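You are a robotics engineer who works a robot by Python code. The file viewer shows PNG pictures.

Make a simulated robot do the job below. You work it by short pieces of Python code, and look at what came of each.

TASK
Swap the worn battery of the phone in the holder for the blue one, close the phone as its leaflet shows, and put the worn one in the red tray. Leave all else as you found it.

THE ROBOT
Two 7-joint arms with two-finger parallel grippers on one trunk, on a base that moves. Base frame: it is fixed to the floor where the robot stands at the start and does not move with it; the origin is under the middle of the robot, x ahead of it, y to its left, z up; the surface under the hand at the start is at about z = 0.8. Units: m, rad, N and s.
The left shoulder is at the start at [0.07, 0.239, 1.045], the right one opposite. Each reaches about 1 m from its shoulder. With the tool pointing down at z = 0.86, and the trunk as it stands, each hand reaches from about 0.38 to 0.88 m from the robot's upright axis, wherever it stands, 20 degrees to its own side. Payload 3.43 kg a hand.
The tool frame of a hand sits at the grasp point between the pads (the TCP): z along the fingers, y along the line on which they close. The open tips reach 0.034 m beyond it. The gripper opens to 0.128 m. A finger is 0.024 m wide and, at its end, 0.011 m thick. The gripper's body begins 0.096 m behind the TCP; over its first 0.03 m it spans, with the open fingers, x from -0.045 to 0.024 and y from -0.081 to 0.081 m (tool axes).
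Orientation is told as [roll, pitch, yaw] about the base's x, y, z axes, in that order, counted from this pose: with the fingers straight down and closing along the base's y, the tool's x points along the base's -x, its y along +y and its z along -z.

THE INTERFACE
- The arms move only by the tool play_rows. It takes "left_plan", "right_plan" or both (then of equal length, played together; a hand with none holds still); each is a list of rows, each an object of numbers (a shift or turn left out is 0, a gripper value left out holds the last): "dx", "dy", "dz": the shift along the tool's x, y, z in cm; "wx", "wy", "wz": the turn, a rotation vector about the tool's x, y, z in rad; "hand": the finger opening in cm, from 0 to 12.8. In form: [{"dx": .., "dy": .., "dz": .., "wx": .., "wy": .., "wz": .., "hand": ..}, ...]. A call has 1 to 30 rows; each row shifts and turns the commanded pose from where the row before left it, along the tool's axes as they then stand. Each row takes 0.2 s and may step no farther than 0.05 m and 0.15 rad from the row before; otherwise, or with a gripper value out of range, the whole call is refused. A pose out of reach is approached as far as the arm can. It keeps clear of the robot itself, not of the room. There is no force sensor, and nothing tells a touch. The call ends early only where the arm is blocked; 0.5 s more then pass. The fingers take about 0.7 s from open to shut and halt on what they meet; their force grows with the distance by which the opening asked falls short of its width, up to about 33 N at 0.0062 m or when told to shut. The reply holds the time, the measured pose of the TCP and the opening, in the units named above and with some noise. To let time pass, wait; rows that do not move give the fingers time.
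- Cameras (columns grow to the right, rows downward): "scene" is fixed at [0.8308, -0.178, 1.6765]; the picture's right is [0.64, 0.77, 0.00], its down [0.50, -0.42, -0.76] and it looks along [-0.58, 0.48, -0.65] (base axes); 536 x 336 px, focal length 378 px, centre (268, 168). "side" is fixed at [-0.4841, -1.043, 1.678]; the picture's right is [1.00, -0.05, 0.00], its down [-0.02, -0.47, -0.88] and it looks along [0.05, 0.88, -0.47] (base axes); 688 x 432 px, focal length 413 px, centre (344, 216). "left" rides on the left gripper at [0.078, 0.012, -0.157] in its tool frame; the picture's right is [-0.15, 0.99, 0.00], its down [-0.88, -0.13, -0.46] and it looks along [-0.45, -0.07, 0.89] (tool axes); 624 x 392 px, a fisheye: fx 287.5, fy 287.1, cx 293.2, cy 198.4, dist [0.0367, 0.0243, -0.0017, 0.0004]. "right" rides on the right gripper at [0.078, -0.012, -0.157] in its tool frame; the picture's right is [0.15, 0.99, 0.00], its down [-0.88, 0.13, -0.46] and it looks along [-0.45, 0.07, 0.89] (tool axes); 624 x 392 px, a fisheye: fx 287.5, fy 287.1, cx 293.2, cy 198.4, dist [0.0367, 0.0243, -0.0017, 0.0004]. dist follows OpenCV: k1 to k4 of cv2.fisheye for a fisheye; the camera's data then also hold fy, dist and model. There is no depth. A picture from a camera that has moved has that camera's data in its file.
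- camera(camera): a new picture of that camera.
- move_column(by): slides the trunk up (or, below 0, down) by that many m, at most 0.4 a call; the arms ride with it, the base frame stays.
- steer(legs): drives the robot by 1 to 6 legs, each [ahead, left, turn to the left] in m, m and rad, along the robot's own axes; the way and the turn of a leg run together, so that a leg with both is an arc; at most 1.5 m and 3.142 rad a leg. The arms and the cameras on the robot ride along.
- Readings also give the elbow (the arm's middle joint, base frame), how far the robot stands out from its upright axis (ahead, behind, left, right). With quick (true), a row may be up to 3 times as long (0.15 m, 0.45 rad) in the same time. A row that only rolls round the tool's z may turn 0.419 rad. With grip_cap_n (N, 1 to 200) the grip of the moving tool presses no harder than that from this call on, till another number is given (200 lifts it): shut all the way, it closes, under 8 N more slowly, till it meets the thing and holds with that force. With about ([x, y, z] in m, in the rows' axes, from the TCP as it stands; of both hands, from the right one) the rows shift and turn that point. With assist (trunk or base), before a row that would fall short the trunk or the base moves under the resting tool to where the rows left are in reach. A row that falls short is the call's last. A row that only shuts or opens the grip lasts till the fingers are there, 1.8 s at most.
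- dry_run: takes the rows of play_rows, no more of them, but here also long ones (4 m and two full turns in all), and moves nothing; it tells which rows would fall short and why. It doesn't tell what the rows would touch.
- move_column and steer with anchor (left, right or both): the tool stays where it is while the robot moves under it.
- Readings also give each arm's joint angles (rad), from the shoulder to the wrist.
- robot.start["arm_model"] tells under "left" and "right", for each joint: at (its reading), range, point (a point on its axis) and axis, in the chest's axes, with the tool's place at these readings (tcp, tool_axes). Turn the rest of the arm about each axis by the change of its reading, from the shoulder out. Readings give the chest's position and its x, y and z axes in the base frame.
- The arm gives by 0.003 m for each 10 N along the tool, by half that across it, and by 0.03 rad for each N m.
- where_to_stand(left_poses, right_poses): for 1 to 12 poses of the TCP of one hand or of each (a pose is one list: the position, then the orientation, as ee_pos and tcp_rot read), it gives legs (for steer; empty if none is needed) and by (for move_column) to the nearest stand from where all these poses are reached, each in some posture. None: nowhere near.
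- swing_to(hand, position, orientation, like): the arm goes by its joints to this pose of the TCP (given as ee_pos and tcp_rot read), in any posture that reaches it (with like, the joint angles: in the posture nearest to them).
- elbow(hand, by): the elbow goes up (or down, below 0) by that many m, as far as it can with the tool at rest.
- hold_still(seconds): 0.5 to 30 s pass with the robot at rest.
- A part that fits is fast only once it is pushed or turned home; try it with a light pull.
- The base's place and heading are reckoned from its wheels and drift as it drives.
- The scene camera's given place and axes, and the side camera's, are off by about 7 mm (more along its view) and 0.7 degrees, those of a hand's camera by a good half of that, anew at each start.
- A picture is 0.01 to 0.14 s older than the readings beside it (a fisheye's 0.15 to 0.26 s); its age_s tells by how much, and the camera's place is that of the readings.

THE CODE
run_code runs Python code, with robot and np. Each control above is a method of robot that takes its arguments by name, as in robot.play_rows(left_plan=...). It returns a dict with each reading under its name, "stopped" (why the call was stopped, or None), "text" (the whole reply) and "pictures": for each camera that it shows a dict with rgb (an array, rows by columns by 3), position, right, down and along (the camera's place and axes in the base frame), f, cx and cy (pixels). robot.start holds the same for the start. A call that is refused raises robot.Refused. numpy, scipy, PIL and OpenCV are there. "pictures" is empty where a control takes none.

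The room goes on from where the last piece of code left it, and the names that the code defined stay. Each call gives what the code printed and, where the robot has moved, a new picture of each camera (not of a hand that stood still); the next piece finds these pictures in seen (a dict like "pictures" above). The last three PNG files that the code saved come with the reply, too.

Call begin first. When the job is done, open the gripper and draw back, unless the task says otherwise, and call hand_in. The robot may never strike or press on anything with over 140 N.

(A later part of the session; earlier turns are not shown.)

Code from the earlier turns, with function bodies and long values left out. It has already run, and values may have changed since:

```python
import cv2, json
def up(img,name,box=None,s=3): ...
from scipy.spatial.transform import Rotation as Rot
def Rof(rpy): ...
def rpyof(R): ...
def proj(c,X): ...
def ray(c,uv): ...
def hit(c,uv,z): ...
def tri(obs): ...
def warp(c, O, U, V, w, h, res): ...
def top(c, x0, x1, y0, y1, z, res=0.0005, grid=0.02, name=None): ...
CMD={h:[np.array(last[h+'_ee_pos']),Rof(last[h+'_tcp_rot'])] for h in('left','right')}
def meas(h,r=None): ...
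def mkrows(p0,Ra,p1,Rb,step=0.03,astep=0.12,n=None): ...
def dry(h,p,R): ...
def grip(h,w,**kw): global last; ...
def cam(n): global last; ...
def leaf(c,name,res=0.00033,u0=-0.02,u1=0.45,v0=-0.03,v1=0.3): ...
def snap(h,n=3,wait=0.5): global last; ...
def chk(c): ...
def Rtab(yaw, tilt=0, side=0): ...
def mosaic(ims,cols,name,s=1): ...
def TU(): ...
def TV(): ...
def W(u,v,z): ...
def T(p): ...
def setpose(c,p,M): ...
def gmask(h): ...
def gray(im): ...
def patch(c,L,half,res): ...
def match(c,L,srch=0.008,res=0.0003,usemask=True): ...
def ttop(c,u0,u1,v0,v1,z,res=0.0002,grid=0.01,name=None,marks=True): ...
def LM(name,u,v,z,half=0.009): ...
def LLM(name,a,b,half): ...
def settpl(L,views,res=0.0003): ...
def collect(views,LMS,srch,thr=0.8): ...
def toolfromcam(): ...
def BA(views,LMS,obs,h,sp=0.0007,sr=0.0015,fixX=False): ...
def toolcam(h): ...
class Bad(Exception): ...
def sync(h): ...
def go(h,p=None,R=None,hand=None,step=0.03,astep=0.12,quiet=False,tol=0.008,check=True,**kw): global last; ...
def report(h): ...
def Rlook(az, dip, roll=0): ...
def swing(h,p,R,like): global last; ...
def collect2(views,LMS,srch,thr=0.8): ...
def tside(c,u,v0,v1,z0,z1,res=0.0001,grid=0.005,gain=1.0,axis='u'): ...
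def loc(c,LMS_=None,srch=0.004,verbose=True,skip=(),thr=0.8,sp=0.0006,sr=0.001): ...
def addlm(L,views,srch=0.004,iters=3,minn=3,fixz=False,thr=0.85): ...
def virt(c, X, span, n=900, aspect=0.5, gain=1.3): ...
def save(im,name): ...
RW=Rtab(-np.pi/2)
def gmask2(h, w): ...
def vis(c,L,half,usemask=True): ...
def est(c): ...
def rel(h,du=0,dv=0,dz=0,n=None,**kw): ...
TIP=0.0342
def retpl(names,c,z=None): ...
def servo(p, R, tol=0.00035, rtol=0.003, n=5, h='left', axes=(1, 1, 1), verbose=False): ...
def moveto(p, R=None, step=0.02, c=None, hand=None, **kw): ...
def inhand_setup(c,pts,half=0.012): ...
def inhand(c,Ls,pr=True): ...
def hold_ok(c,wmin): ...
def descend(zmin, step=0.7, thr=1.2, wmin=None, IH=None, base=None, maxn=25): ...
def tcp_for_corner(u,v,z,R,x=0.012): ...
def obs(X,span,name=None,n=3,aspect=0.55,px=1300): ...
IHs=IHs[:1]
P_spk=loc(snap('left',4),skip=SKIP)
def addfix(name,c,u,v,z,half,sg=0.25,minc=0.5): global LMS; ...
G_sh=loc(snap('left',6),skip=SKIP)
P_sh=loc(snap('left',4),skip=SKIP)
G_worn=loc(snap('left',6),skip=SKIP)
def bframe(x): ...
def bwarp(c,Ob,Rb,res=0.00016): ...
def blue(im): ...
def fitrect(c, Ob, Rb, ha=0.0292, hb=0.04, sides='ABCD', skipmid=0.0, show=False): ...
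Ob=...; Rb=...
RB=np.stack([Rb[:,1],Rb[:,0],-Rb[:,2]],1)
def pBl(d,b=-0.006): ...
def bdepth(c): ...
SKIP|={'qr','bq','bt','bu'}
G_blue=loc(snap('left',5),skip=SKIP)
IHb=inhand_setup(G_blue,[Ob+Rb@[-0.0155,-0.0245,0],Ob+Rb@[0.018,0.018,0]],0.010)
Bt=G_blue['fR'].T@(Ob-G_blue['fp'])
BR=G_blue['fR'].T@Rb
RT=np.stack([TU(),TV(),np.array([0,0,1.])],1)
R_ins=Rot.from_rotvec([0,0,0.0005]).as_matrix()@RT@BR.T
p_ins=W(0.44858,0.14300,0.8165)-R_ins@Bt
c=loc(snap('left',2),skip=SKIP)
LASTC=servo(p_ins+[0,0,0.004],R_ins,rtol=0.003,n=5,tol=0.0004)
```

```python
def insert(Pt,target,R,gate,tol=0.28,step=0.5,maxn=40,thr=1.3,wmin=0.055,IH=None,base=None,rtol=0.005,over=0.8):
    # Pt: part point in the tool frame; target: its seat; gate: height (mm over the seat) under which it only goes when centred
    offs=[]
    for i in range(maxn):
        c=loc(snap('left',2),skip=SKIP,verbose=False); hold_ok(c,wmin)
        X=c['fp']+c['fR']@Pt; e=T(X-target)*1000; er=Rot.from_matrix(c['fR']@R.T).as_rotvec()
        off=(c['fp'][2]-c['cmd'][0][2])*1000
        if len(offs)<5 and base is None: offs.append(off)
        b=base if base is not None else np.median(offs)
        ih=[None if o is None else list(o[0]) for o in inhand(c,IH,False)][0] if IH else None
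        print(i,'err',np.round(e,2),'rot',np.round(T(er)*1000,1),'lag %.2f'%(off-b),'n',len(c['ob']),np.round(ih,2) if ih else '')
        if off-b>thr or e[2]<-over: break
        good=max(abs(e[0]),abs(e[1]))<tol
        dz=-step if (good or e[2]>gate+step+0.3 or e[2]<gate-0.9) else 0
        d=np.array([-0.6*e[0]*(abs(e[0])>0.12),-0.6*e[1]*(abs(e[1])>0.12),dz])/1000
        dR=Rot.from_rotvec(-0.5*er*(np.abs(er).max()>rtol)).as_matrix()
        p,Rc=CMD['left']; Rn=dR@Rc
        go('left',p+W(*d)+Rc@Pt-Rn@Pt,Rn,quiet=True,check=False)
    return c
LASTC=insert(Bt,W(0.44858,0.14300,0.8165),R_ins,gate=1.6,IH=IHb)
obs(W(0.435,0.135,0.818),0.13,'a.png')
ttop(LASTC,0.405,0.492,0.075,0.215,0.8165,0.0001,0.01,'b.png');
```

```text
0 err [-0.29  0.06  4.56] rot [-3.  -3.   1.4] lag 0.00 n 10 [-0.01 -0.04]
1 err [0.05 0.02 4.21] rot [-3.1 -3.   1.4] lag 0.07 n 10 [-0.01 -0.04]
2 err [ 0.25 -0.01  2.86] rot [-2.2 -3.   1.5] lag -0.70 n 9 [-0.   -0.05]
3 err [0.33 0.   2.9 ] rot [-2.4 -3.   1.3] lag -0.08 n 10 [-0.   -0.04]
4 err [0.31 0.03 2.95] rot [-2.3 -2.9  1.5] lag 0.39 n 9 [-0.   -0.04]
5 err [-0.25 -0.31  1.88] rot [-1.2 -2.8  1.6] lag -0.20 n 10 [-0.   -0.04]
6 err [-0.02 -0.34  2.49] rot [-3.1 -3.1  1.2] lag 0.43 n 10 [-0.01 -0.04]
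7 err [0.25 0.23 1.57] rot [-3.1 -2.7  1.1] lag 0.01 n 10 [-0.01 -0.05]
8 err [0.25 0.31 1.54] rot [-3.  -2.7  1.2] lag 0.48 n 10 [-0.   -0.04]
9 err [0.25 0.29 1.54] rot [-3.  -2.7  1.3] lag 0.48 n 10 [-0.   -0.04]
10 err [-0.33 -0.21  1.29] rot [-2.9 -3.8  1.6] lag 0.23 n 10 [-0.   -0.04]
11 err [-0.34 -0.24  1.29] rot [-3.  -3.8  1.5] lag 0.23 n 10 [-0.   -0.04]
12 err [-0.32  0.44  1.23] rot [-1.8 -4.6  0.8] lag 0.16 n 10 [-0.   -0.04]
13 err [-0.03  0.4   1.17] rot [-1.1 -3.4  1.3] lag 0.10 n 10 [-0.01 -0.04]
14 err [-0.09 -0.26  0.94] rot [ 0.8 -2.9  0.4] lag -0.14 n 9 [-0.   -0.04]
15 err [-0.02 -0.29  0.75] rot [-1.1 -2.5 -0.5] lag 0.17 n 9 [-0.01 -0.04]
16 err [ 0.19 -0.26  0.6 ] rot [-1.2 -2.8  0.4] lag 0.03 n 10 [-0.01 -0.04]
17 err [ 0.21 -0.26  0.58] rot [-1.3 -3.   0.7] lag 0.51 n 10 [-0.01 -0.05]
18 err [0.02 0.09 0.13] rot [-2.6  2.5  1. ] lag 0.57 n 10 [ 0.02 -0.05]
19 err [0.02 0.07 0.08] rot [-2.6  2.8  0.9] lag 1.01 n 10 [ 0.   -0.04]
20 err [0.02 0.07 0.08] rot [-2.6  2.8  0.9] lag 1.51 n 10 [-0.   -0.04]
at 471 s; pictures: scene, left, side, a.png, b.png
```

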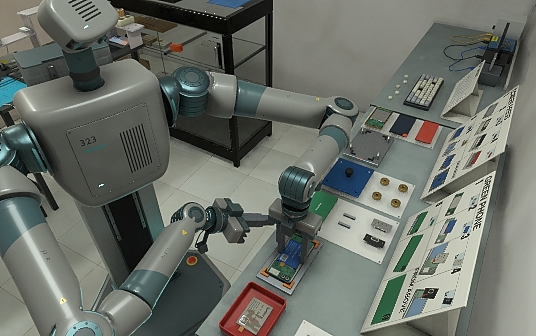

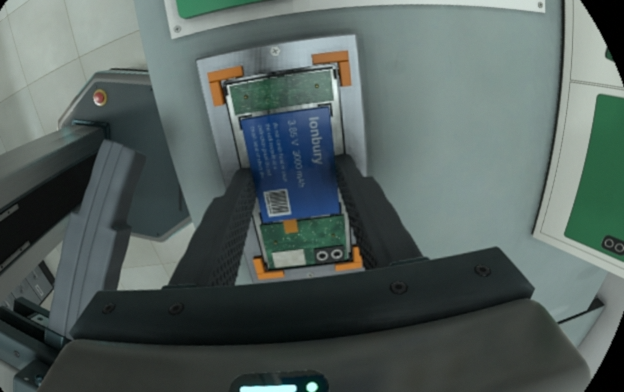

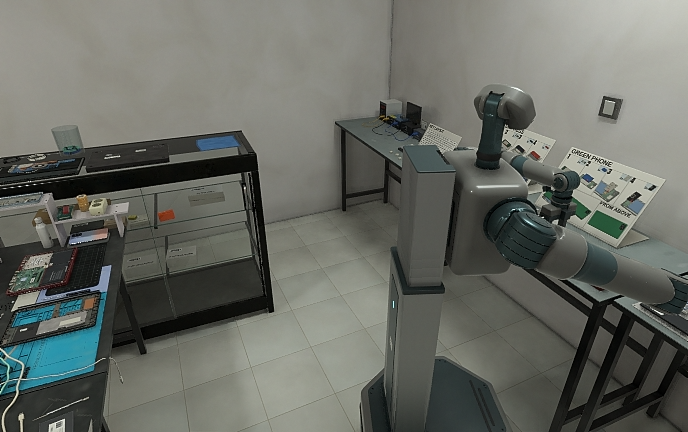

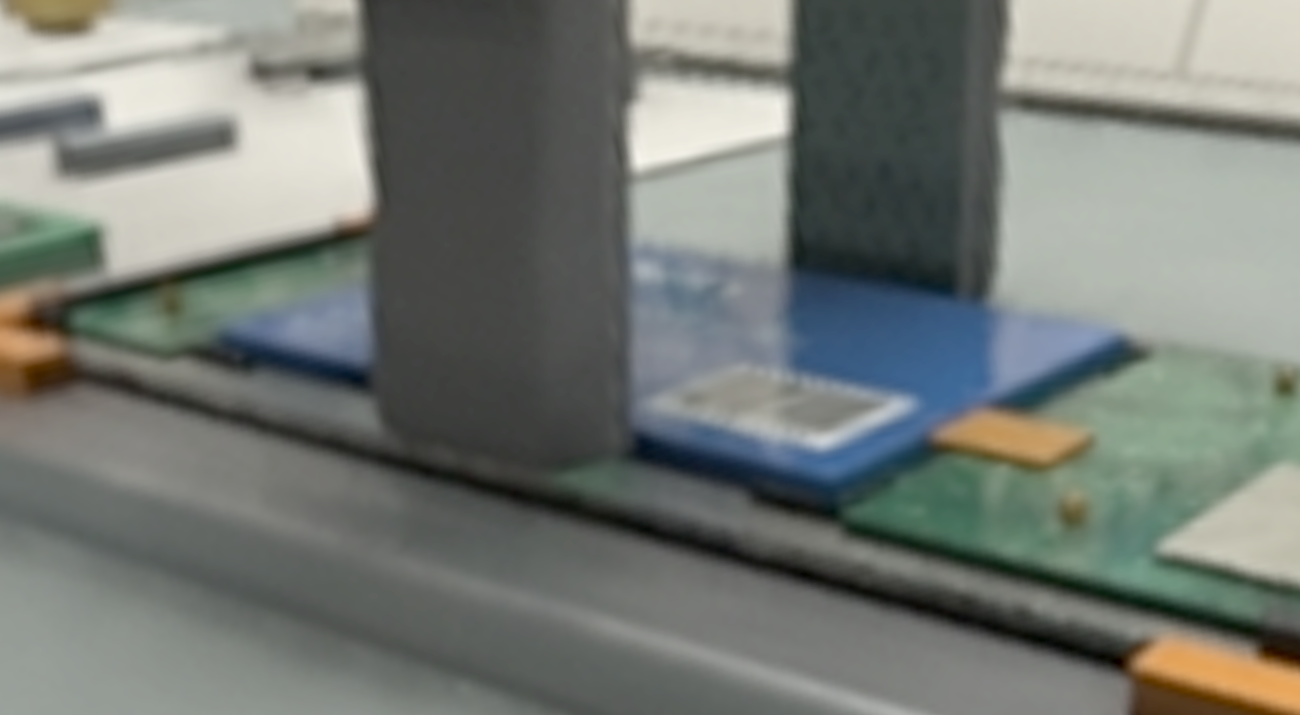

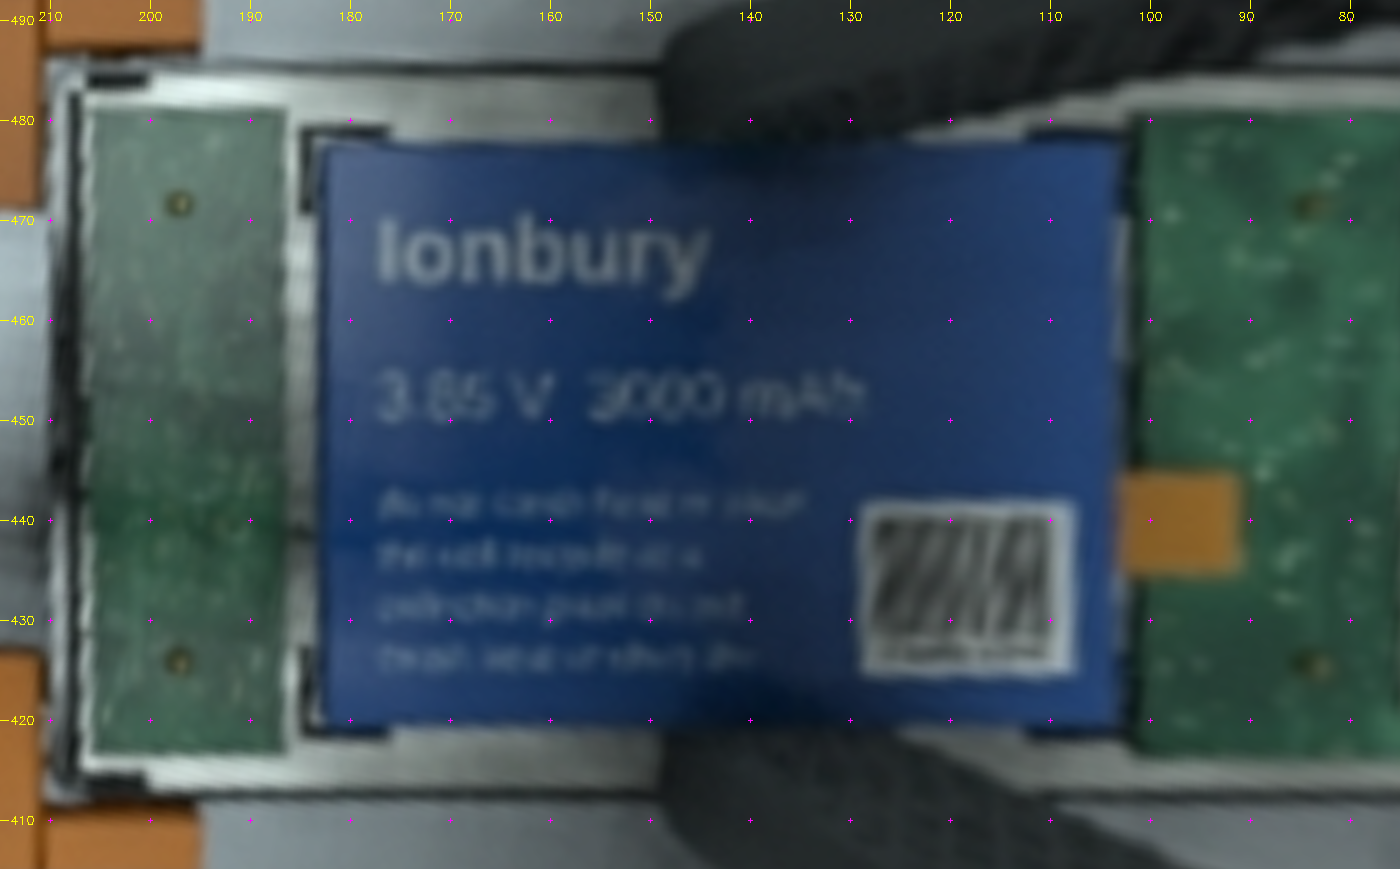

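```python
rel('left',dz=-1.6); c=loc(snap('left',2),skip=SKIP); inhand(c,IHb); print(np.round(T(c['fp']+c['fR']@Bt)*1000,2))
rel('left',dz=2.8); c=loc(snap('left',2),skip=SKIP); print(np.round(T(c['fp']+c['fR']@Bt)*1000,2))
grip('left',6.4,grip_cap_n=200)
rel('left',dz=14,step=0.004)
c=loc(snap('left',5),skip=SKIP); V_blue=c
rel('left',dz=30)
go('left',W(0.56,0.27,0.90),RW,quiet=True)
ttop(V_blue,0.405,0.492,0.075,0.215,0.8165,0.0001,0.01,'b.png')
cr=loc(snap('right',6),skip={'k1','k2','k3','k4','ring','A3','slit','bar','qr','sb1','sb2'})
save(virt(cr,W(0.435,0.135,0.818),0.13,1300,0.55,1.5),'a.png')
addfix('bl1',V_blue,0.4331,0.1195,0.8165,0.0095,minc=0.6); addfix('bl2',V_blue,0.467,0.1605,0.8165,0.0095,minc=0.6); addfix('bl3',V_blue,0.4525,0.160,0.8165,0.008,minc=0.6);
```

```text
loc n 10 med px 0.07 max 0.26 tcp [448.3  136.68 848.06] sd [0.08 0.1  0.17] -cmd [-0.08 -2.2   4.35] rot-cmd [-2.9  8.6  3.6] w 0.0583
   inhand px [(array([ 0.02, -0.03]), 0.99), (array([0.07, 0.04]), 0.85)]
[448.6  143.09 816.58]
loc n 10 med px 0.07 max 0.25 tcp [448.34 136.7  848.09] sd [0.08 0.1  0.17] -cmd [-0.04 -2.18  1.58] rot-cmd [-3.2  9.6  3.6] w 0.0583
[448.6 143.1 816.6]
left uvz [449.3 138.3 848.3] err mm [ 1.  -0.6  1.8] rot err [1. 4. 4.] grip 0.0641 q [ 1.16  0.98 -1.3   2.23  1.33 -1.65 -0.02] t 473.7
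loc n 12 med px 0.08 max 0.65 tcp [448.36 137.09 861.53] sd [0.09 0.1  0.18] -cmd [-0.02 -1.79  1.03] rot-cmd [1.2 3.5 4.1] w 0.0641
loc n 12 med px 0.17 max 0.36 tcp [343.85 162.13 875.14] sd [0.54 0.49 0.36] -cmd [-1.15 -2.87  1.14] rot-cmd [-1.6 -1.5  0.7] w 0.0
at 478 s; pictures: scene, left, side, b.png, a.png
```

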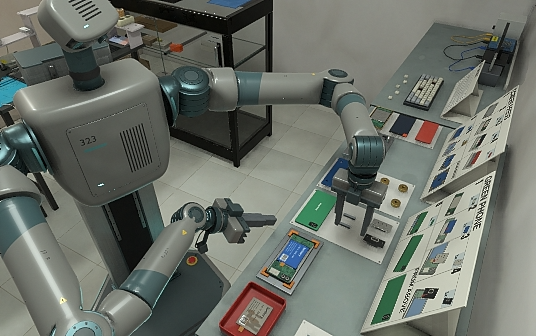

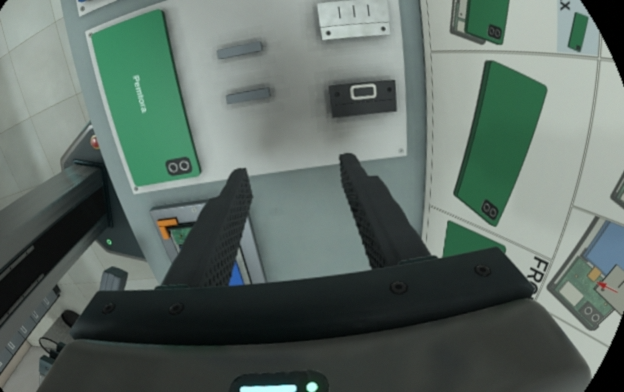

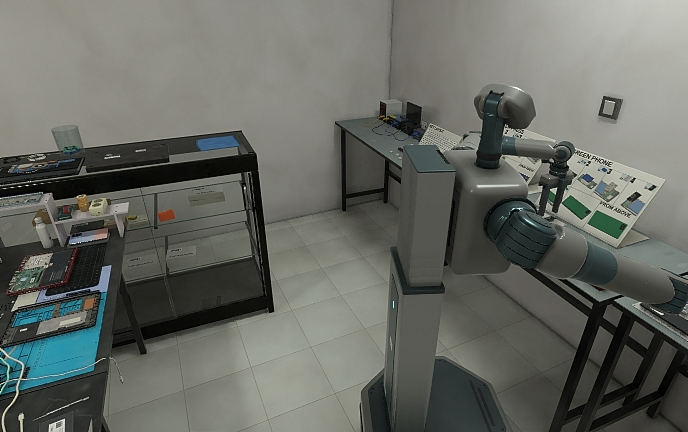

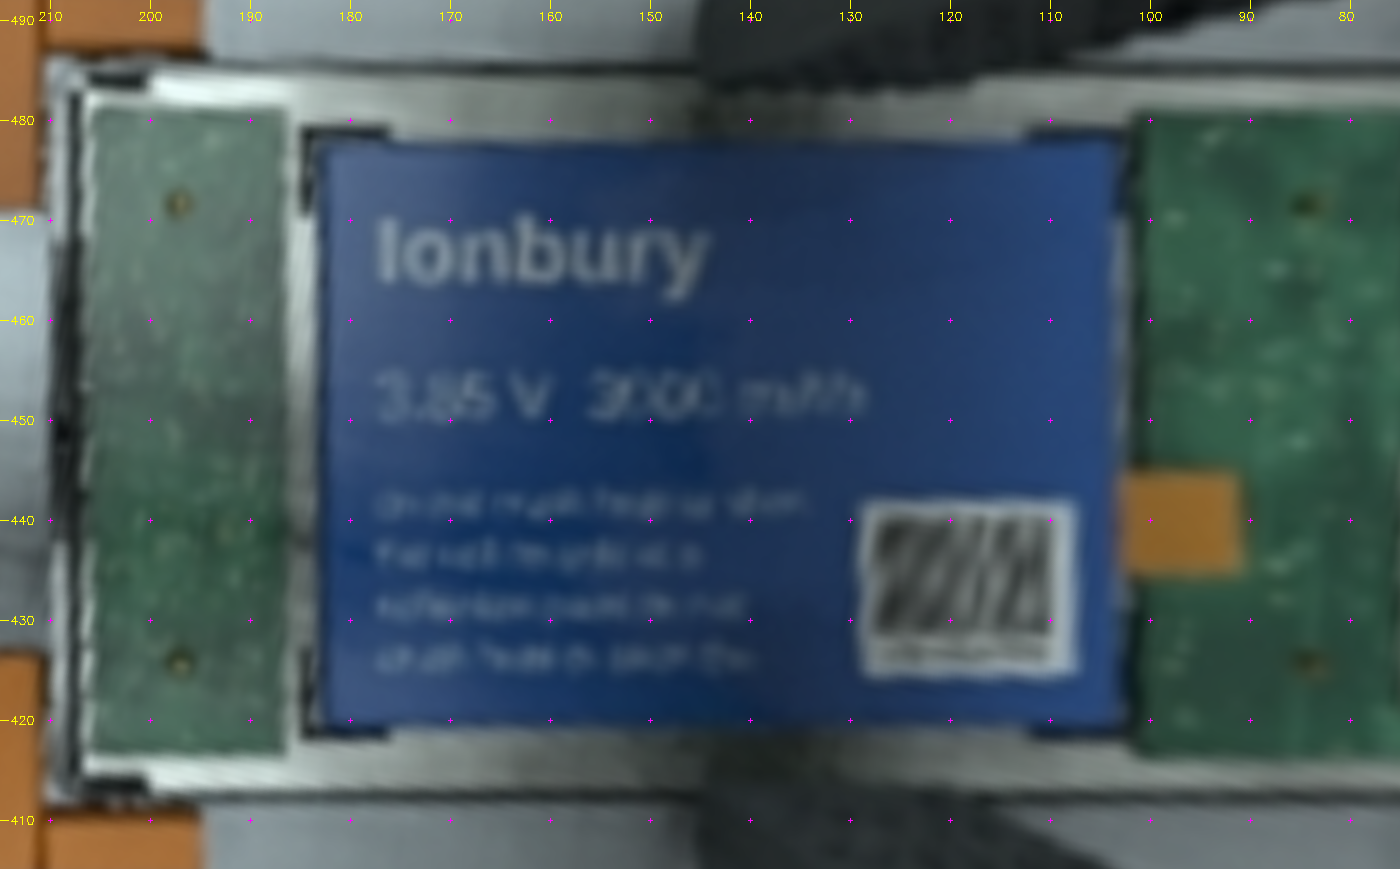

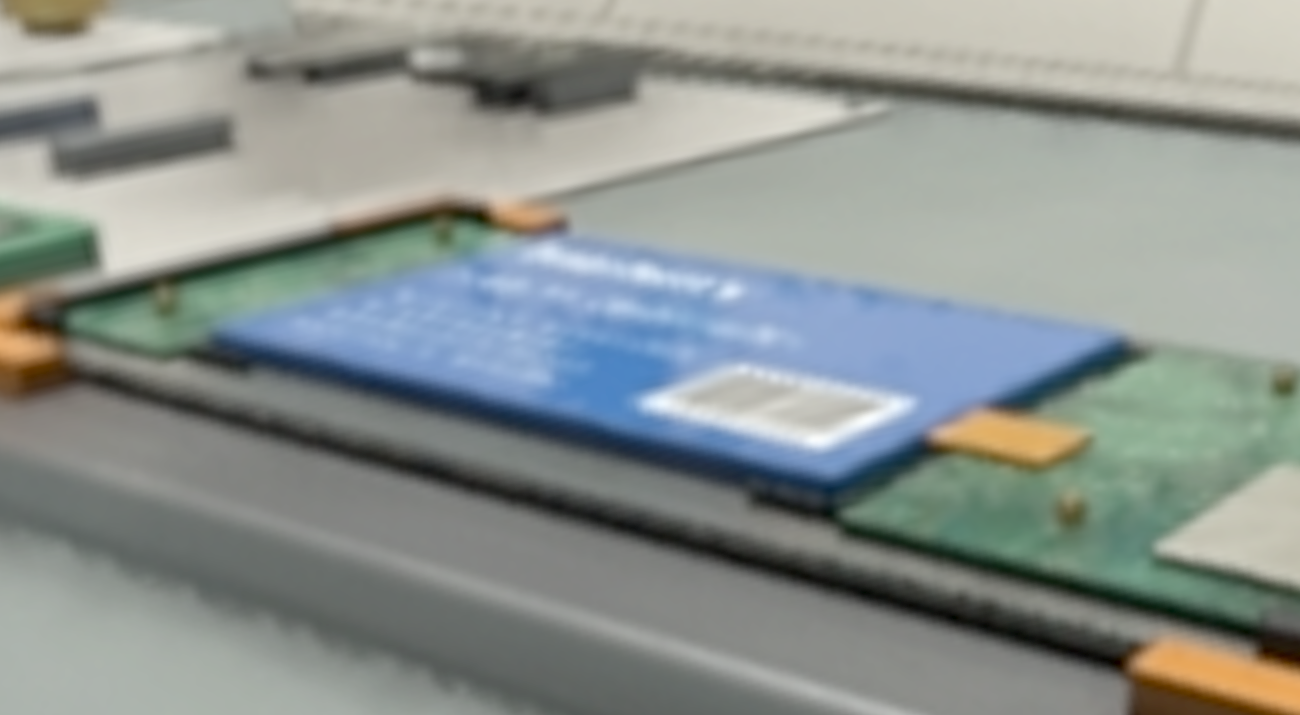

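```python
pg=P_sh['fp']+[0,0,0.0003]
go('left',pg+[0,0,0.02],P_sh['fR'],hand=6.3,quiet=True)
LASTC=servo(pg+[0,0,0.006],P_sh['fR'],rtol=0.005,n=3,tol=0.0007)
moveto(pg+[0,0,0.0003],P_sh['fR'],step=0.002)
LASTC=servo(pg,P_sh['fR'],rtol=0.005,n=6,tol=0.00035)
def blob(c,X,U,V,ha,hb,dark=True,res=0.0001):
    na,nb=int(ha/res),int(hb/res)
    for it in range(3):
        g=gray(warp(c,X-U*na*res-V*nb*res,U,V,2*na+1,2*nb+1,res))
        bg=cv2.morphologyEx(g,cv2.MORPH_CLOSE if dark else cv2.MORPH_OPEN,np.ones((1,2*int(na*0.8)+1)) if ha<hb else np.ones((2*int(nb*0.8)+1,1)))
        d=np.abs(bg-g)/(bg+5); w=np.clip(d-0.45*d.max(),0,None); jj,ii=np.mgrid[:g.shape[0],:g.shape[1]]
        X=X+U*((w*ii).sum()/w.sum()-na)*res+V*((w*jj).sum()/w.sum()-nb)*res
    return X
def slits(c,O,R):
    return np.array([blob(c,O+R@[a,0,0],R[:,0],R[:,1],0.0025,0.007) for a in(-0.012,0,0.012)])
ref=slits(G_sh,W(0.44855,0.09935,0.8174),RT); print('ref',np.round([T(x) for x in ref],5)*1000)
zr=0.8174-(G_sh['fp'][2]-P_sh['fp'][2])
now=slits(LASTC,W(0.6234,0.3817,zr),RT); print('now',np.round([T(x) for x in now],5)*1000)
ttop(LASTC,0.58,0.67,0.34,0.42,zr,0.0001,0.01,'a.png');
```

```text
servo it 3 tcp [622.9  370.55 849.02] err [-0.33 -0.29 -0.14] rot [-1.  -7.5 -1.7] n 5 w 0.0631
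servo it 2 tcp [623.1  370.6  843.42] err [-0.13 -0.24  0.26] rot [-1.6 -2.5 -2.5] n 5 w 0.0631
ref [[436.55  99.84 817.4 ]
 [448.46  99.49 817.4 ]
 [460.54  99.36 817.4 ]]
now [[611.49 382.06 811.33]
 [623.44 382.1  811.33]
 [635.41 381.56 811.33]]
at 487 s; pictures: scene, left, side, a.png
```

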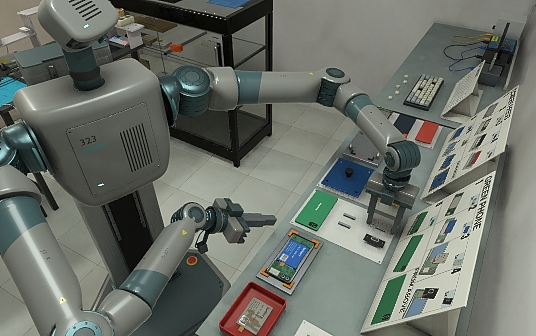

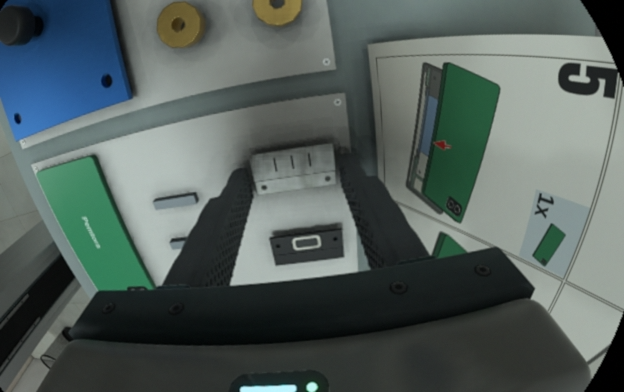

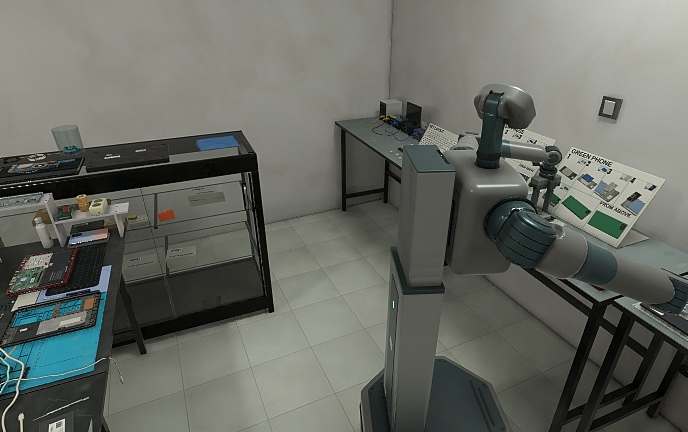

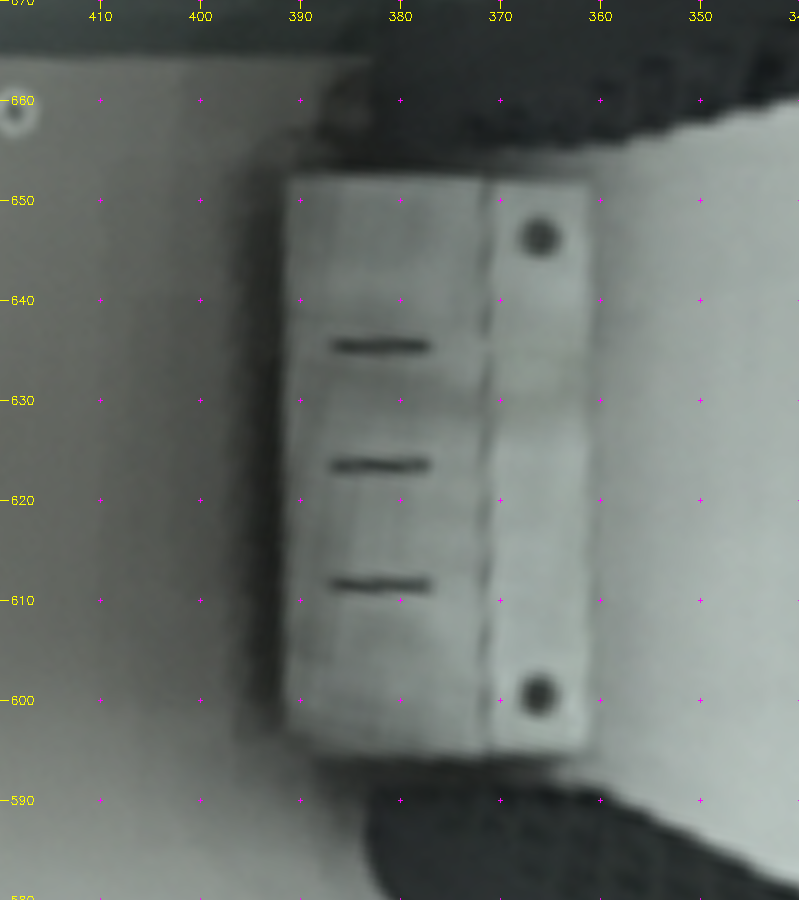

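```python
grip('left',0,grip_cap_n=15)
G2=loc(snap('left',6),skip=SKIP); hold_ok(G2,0.055)
def holes(c,O,R):
    out=[]
    for a in(-0.023,0.023):
        X=O+R@[a,0,0]
        for it in range(3):
            g=gray(warp(c,X-R[:,0]*0.0032-R[:,1]*0.0032,R[:,0],R[:,1],65,65,0.0001)); jj,ii=np.mgrid[:65,:65]; rr=np.hypot(ii-32,jj-32)
            bg=np.median(g[(rr>26)&(rr<32)]); d=np.clip(bg-g,0,None)*(rr<28); w=np.minimum(np.clip(d-0.25*d.max(),0,None),0.4*d.max())
            X=X+R[:,0]*((w*ii).sum()/w.sum()-32)*1e-4+R[:,1]*((w*jj).sum()/w.sum()-32)*1e-4
        out.append(X)
    return np.array(out)
s2=slits(G2,W(0.6234,0.3819,zr),RT); h2=holes(G2,W(0.6234,0.3661,zr),RT); href=holes(G_sh,W(0.4485,0.0836,0.8174),RT)
print(np.round([T(x)*1000 for x in s2],2),np.round([T(x)*1000 for x in h2],2),np.round([T(x)*1000 for x in href],2))
d_sl=T(s2.mean(0)-ref.mean(0)); d_h=T(h2.mean(0)-href.mean(0)); print(d_sl*1000,d_h*1000)
yaw2=np.arctan2(*(T(h2[1]-h2[0])[[1,0]])); yawr=np.arctan2(*(T(href[1]-href[0])[[1,0]])); print('yaw',yaw2,yawr)
Ht=G2['fR'].T@(h2.mean(0)-G2['fp'])
seatH=h2.mean(0)-W(*((d_sl+d_h)/2)); R_H=Rot.from_rotvec([0,0,0.5*(yawr-yaw2)]).as_matrix()@G2['fR']
print('seat',T(seatH)*1000,np.round(Rot.from_matrix(R_H@G_sh['fR'].T).as_rotvec()*1000,1))
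IHh2=inhand_setup(G2,[W(0.6235,0.382,zr)],0.007)
for d in [(0,0,3),(0,0,12),(-40,-80,0),(-70,-110,0),(-65,-92,0)]:
    rel('left',*d,step=0.008 if d[2]==0 else 0.003)
    c=loc(snap('left',2),skip=SKIP); inhand(c,IHh2); hold_ok(c,0.055)
LASTC=c
go('right',W(0.345,0.125,0.874),Rlook(1.05,0.5),quiet=True)
pins=seatH-R_H@Ht
moveto(pins+[0,0,0.006],R_H,step=0.003)
LASTC=servo(pins+[0,0,0.005],R_H,rtol=0.004,n=4,tol=0.0005); print(LASTC['ob'])
CR=loc(snap('right',5),skip={'k1','k2','k3','k4','ring','A3','slit','bar','qr','sb1','sb2'}); obs(W(0.44,0.09,0.818),0.10,'a.png');
```

```text
left uvz [626.  371.6 843.5] err mm [ 1.7  0.3 -0.4] rot err [0. 0. 2.] grip 0.0575 q [ 1.16  1.24 -1.25  1.6   1.44 -1.5  -0.9 ] t 488.7
loc n 5 med px 0.16 max 0.25 tcp [623.91 370.79 844.  ] sd [0.17 0.12 0.19] -cmd [-0.4  -0.5   0.07] rot-cmd [-1.6  0.4  2.9] w 0.0575
[[612.2  381.8  811.33]
 [624.2  381.73 811.33]
 [636.2  381.35 811.33]] [[600.95 366.09 811.33]
 [647.11 365.79 811.33]] [[425.37  83.73 817.4 ]
 [471.74  83.76 817.4 ]]
[175.68506725 282.06492213  -6.06859735] [175.46803439 282.19163483  -6.06859735]
yaw -0.006425584752045564 0.0007545398903985379
seat [448.45127371  83.80991164 817.4       ] [ 7.   1.9 -0.6]
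loc n 5 med px 0.12 max 0.19 tcp [623.52 370.18 846.56] sd [0.15 0.11 0.18] -cmd [-0.79 -1.12 -0.37] rot-cmd [-0.6  1.3  3.8] w 0.0575
   inhand px [(array([ 0., -0.]), 1.0)]
loc n 5 med px 0.09 max 0.21 tcp [623.43 370.43 858.56] sd [0.15 0.1  0.21] -cmd [-0.88 -0.87 -0.37] rot-cmd [-0.9  0.6  3.3] w 0.0575
   inhand px [(array([0.01, 0.07]), 0.99)]
loc n 2 med px 0.07 max 0.08 tcp [583.04 290.45 858.73] sd [0.37 0.15 0.37] -cmd [-1.27 -0.84 -0.21] rot-cmd [0.2 2.6 2.8] w 0.0575
   inhand px [(array([0.1 , 0.37]), 0.92)]
loc n 3 med px 0.09 max 0.17 tcp [512.15 181.72 859.88] sd [0.35 0.19 0.44] -cmd [-2.16  0.42  0.94] rot-cmd [0.3 2.4 1.7] w 0.0575
   inhand px [(array([0.48, 3.02]), 0.65)]
loc n 7 med px 0.10 max 0.29 tcp [447.31  88.51 858.3 ] sd [0.13 0.14 0.25] -cmd [-1.99 -0.78 -0.63] rot-cmd [0.3 2.1 3.3] w 0.0575
   inhand px [None]
servo it 4 tcp [447.78  88.24 854.43] err [-0.53 -0.42 -0.64] rot [ 3.3 -2.8 -3.3] n 8 w 0.0575
[('B1', array([-0.01,  0.28])), ('g2', array([ 0.1 , -0.07])), ('g8', array([-0.18, -0.23])), ('lensA', array([0.14, 0.13])), ('chipc', array([0.21, 0.09])), ('chipd', array([0.2 , 0.17])), ('chipe', array([-0.31, -2.2 ])), ('bl2', array([-0.17,  0.02]))]
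loc n 7 med px 0.10 max 0.42 tcp [344.5  122.73 874.46] sd [0.6  0.45 0.35] -cmd [-0.5  -2.27  0.46] rot-cmd [-2.5 -1.6  0.3] w 0.0
at 510 s; pictures: scene, right, left, side, a.png
```

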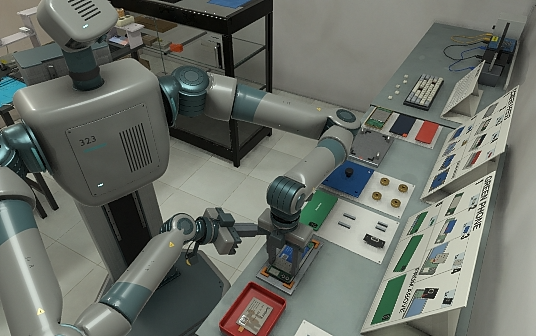

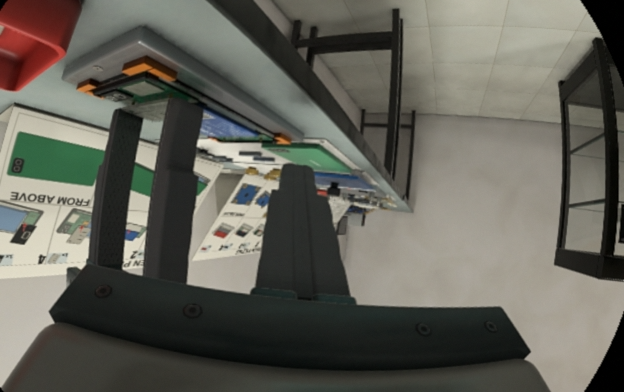

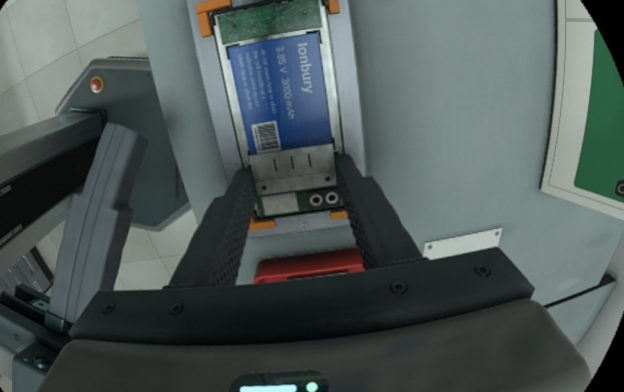

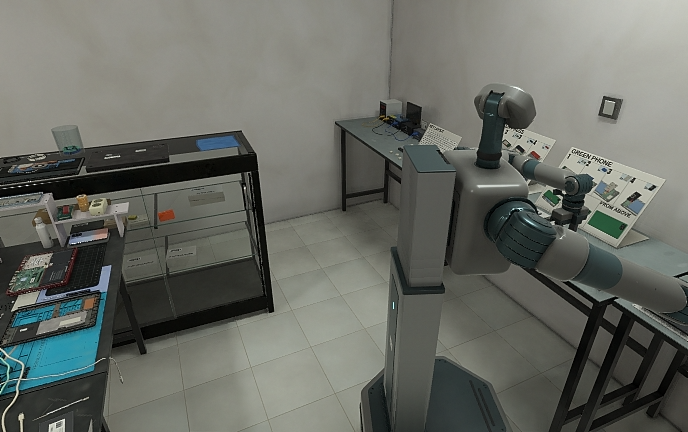

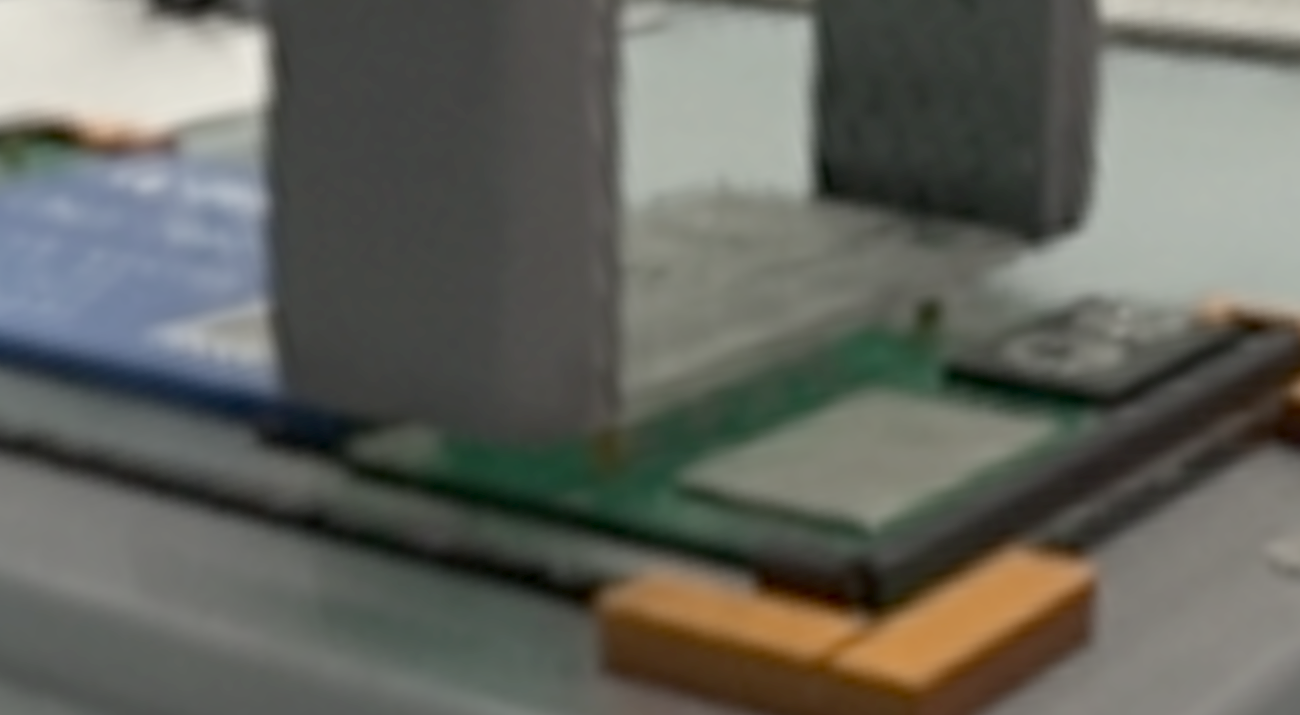

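```python
SKIP|={'chipe'}
c=loc(snap('left',5),skip=SKIP)
Rp=c['fR']@G2['fR'].T@RT
St=G2['fR'].T@(s2.mean(0)-G2['fp'])
s3=slits(c,c['fp']+c['fR']@St,Rp); h3=holes(c,c['fp']+c['fR']@Ht,Rp)
print('in-grip shift',np.round(T(s3.mean(0)-(c['fp']+c['fR']@St))*1000,2),np.round(T(h3.mean(0)-(c['fp']+c['fR']@Ht))*1000,2))
if np.abs(s3.mean(0)-(c['fp']+c['fR']@St)).max()<0.0005:
    LASTC=insert(Ht,seatH,R_H,gate=2.9,tol=0.3)
    obs(W(0.44,0.09,0.818),0.10,'a.png')
    mosaic([ttop(x,0.41,0.487,0.06,0.13,0.8174,0.0001,0.01) for x in(G_sh,LASTC)],2,'b.png')
```

```text
loc n 7 med px 0.09 max 0.31 tcp [447.86  88.2  854.42] sd [0.12 0.14 0.24] -cmd [-2.92 -1.46 -0.86] rot-cmd [ 3.3 -0.5  2.2] w 0.0575
in-grip shift [0.   0.12 0.  ] [ 0.07 -0.03  0.  ]
0 err [-0.38 -0.34  4.32] rot [ 3.4 -2.7 -3. ] lag 0.00 n 7 
1 err [-0.37 -0.34  4.34] rot [ 3.4 -2.7 -2.9] lag 0.26 n 7 
2 err [-0.39 -0.35  4.32] rot [ 3.4 -2.6 -3. ] lag 0.49 n 7 
3 err [-0.08 -0.34  3.2 ] rot [ 2.7 -2.3 -3.1] lag -0.07 n 7 
4 err [-0.1  -0.33  3.29] rot [ 2.8 -2.4 -3.3] lag 0.00 n 7 
5 err [1.14 0.24 3.34] rot [ 3.9 -2.  -3.4] lag 0.06 n 6 
6 err [1.15 0.24 3.3 ] rot [ 4.  -2.  -3.5] lag 0.02 n 6 
7 err [-0.39 -0.18  2.96] rot [ 3.2 -2.6 -2.9] lag -0.32 n 7 
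8 err [-0.37 -0.26  3.01] rot [ 3.2 -2.7 -3. ] lag -0.28 n 7 
9 err [-0.36 -0.24  2.99] rot [ 3.2 -2.7 -2.9] lag -0.30 n 7 
10 err [0.25 1.08 2.87] rot [ 2.7 -2.7 -2.9] lag -0.42 n 7 
11 err [-0.28  0.68  2.88] rot [ 2.7 -2.4 -2.9] lag -0.41 n 7 
12 err [ 0.56 -0.09  2.83] rot [ 2.7 -1.7 -3.7] lag -0.46 n 6 
13 err [0.14 0.6  3.59] rot [ 3.4 -2.3 -3.4] lag 0.30 n 7 
14 err [-0.28  0.16  3.59] rot [ 2.9 -2.1 -3.3] lag 0.30 n 7 
15 err [-0.36  0.08  3.48] rot [ 2.8 -2.1 -3.3] lag 0.70 n 7 
16 err [-0.09  0.08  3.39] rot [ 2.8 -2.1 -3.3] lag 0.60 n 7 
17 err [0.23 0.06 2.19] rot [ 2.9 -2.2 -3.3] lag -0.10 n 6 
18 err [-0.4  -0.43  1.01] rot [ 3.8 -2.8 -2.8] lag -0.77 n 5 
19 err [-0.43 -0.45  1.  ] rot [ 3.9 -2.7 -2.8] lag -0.28 n 5 
20 err [-0.2  -0.48  0.86] rot [ 3.8 -2.5 -2.8] lag 0.08 n 5 
21 err [ 0.11 -0.46  0.74] rot [ 3.8 -2.6 -2.7] lag 0.46 n 5 
22 err [ 0.45 -0.46 -0.23] rot [ 2.8 -2.2 -2.8] lag -0.02 n 5 
23 err [ 0.23  0.18 -0.26] rot [ 2.4 -2.2 -2.8] lag 0.45 n 5 
24 err [-0.1  -0.16 -0.42] rot [ 1.6  0.6 -2.2] lag 0.79 n 6 
25 err [-0.03 -0.18 -0.39] rot [ 1.5  1.5 -2.9] lag 1.31 n 5
at 533 s; pictures: scene, left, side, a.png, b.png
```

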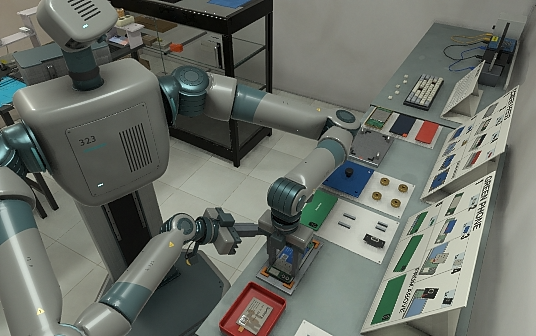

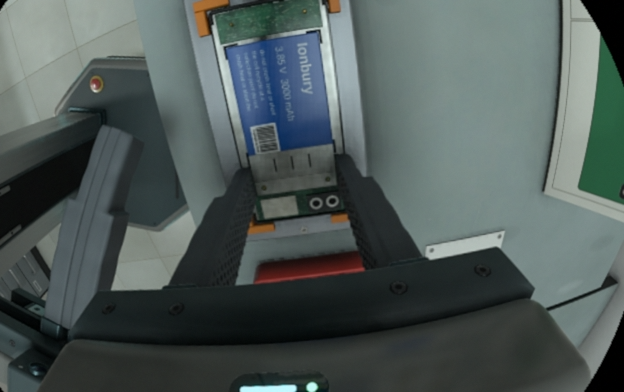

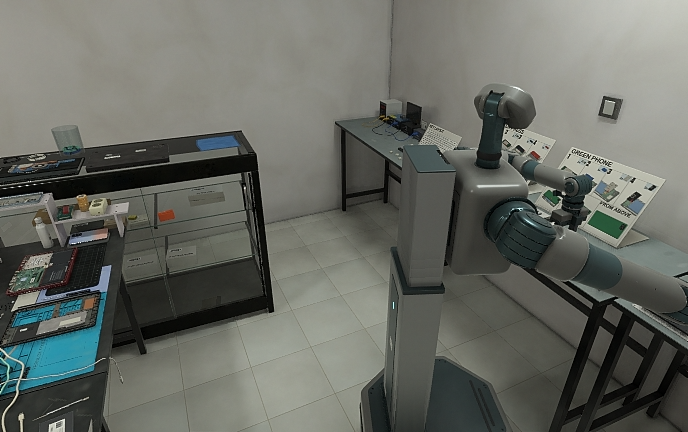

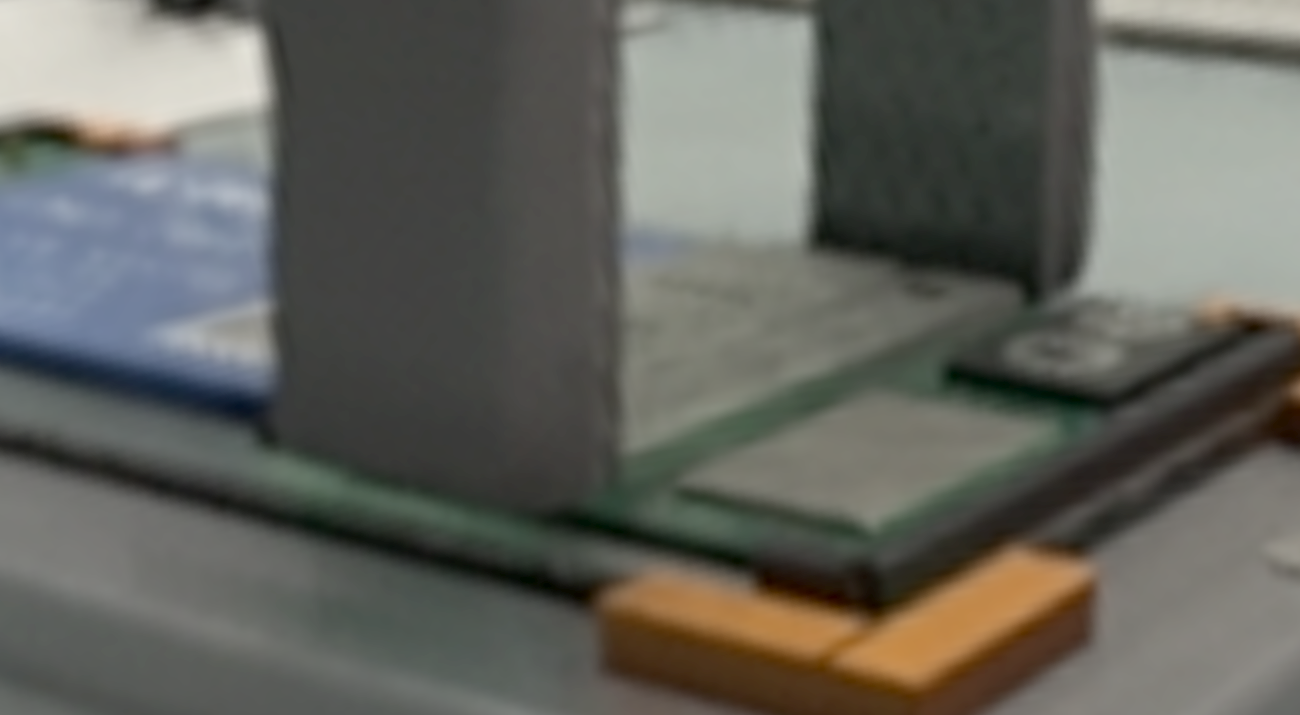

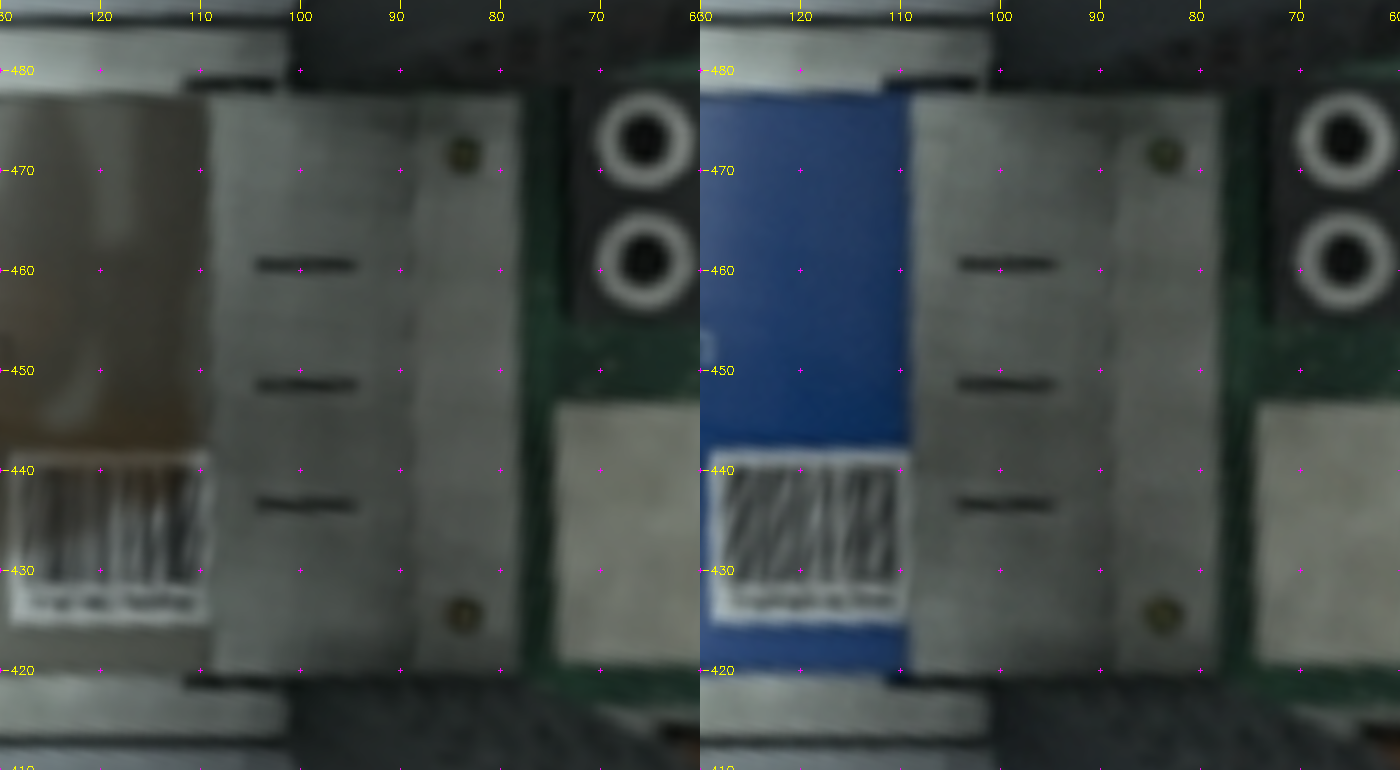

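```python
rel('left',dz=-1.0); c=loc(snap('left',2),skip=SKIP)
rel('left',dz=2.2); c=loc(snap('left',2),skip=SKIP)
grip('left',6.4,grip_cap_n=200)
rel('left',dz=14,step=0.004)
V_sh=loc(snap('left',5),skip=SKIP); print(np.round([T(x)*1000 for x in slits(V_sh,W(0.44855,0.09935,0.8174),RT)],2))
rel('left',dz=25)
pg=P_spk['fp']-[0,0,0.0000]
go('left',pg+[0,0,0.04],P_spk['fR'],hand=6.3,quiet=True)
obs(W(0.44,0.09,0.818),0.10,'a.png',n=5)
go('left',pg+[0,0,0.012],P_spk['fR'],quiet=True)
c=loc(snap('left',4),skip=SKIP); print(c['ob'])
LASTC=servo(pg+[0,0,0.006],P_spk['fR'],rtol=0.005,n=3,tol=0.0007)
moveto(pg+[0,0,0.0003],P_spk['fR'],step=0.002)
LASTC=servo(pg,P_spk['fR'],rtol=0.005,n=7,tol=0.00035); print(LASTC['ob']); inhand(LASTC,IHs)
mosaic([ttop(x,0.58,0.67,0.28,0.34,0.811,0.0001,0.01) for x in (P_spk,LASTC)],2,'b.png');
```

```text
loc n 6 med px 0.08 max 0.22 tcp [448.17  88.54 849.56] sd [0.11 0.14 0.28] -cmd [-2.63 -2.11  1.78] rot-cmd [-0.2  0.8  2.3] w 0.0575
loc n 5 med px 0.04 max 0.18 tcp [448.24  88.54 849.52] sd [0.12 0.22 0.37] -cmd [-2.56 -2.11 -0.47] rot-cmd [-0.6  0.9  2.4] w 0.0575
left uvz [449.9  90.4 850.4] err mm [-0.9 -0.2  0.4] rot err [-2.  1.  1.] grip 0.0638 q [ 1.18  0.86 -1.32  2.18  1.33 -1.68  0.03] t 536.2
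loc n 8 med px 0.09 max 0.24 tcp [448.12  89.08 863.78] sd [0.11 0.14 0.29] -cmd [-2.67 -1.57 -0.2 ] rot-cmd [-2.8  2.2  2. ] w 0.0638
[[436.55  99.33 817.4 ]
 [448.48  99.71 817.4 ]
 [460.45  99.48 817.4 ]]
loc n 2 med px 0.04 max 0.07 tcp [620.02 305.57 855.5 ] sd [0.3  0.15 0.33] -cmd [-3.73 -1.9  -0.85] rot-cmd [-2.1 -0.3  6.4] w 0.0638
[('g5', array([ 0.06, -0.02])), ('g6', array([-0.07,  0.02]))]
servo it 1 tcp [623.65 307.88 850.22] err [-0.1   0.41 -0.13] rot [-2.5  1.  -3.7] n 2 w 0.0638
servo it 5 tcp [623.85 307.73 844.23] err [ 0.1   0.26 -0.12] rot [-0.6 -0.   2.6] n 2 w 0.0638
[('g5', array([ 0.05, -0.  ])), ('g6', array([-0.07,  0.01]))]
   inhand px [(array([ 0.01, -0.59]), 0.97)]
at 551 s; pictures: scene, left, side, a.png, b.png
```

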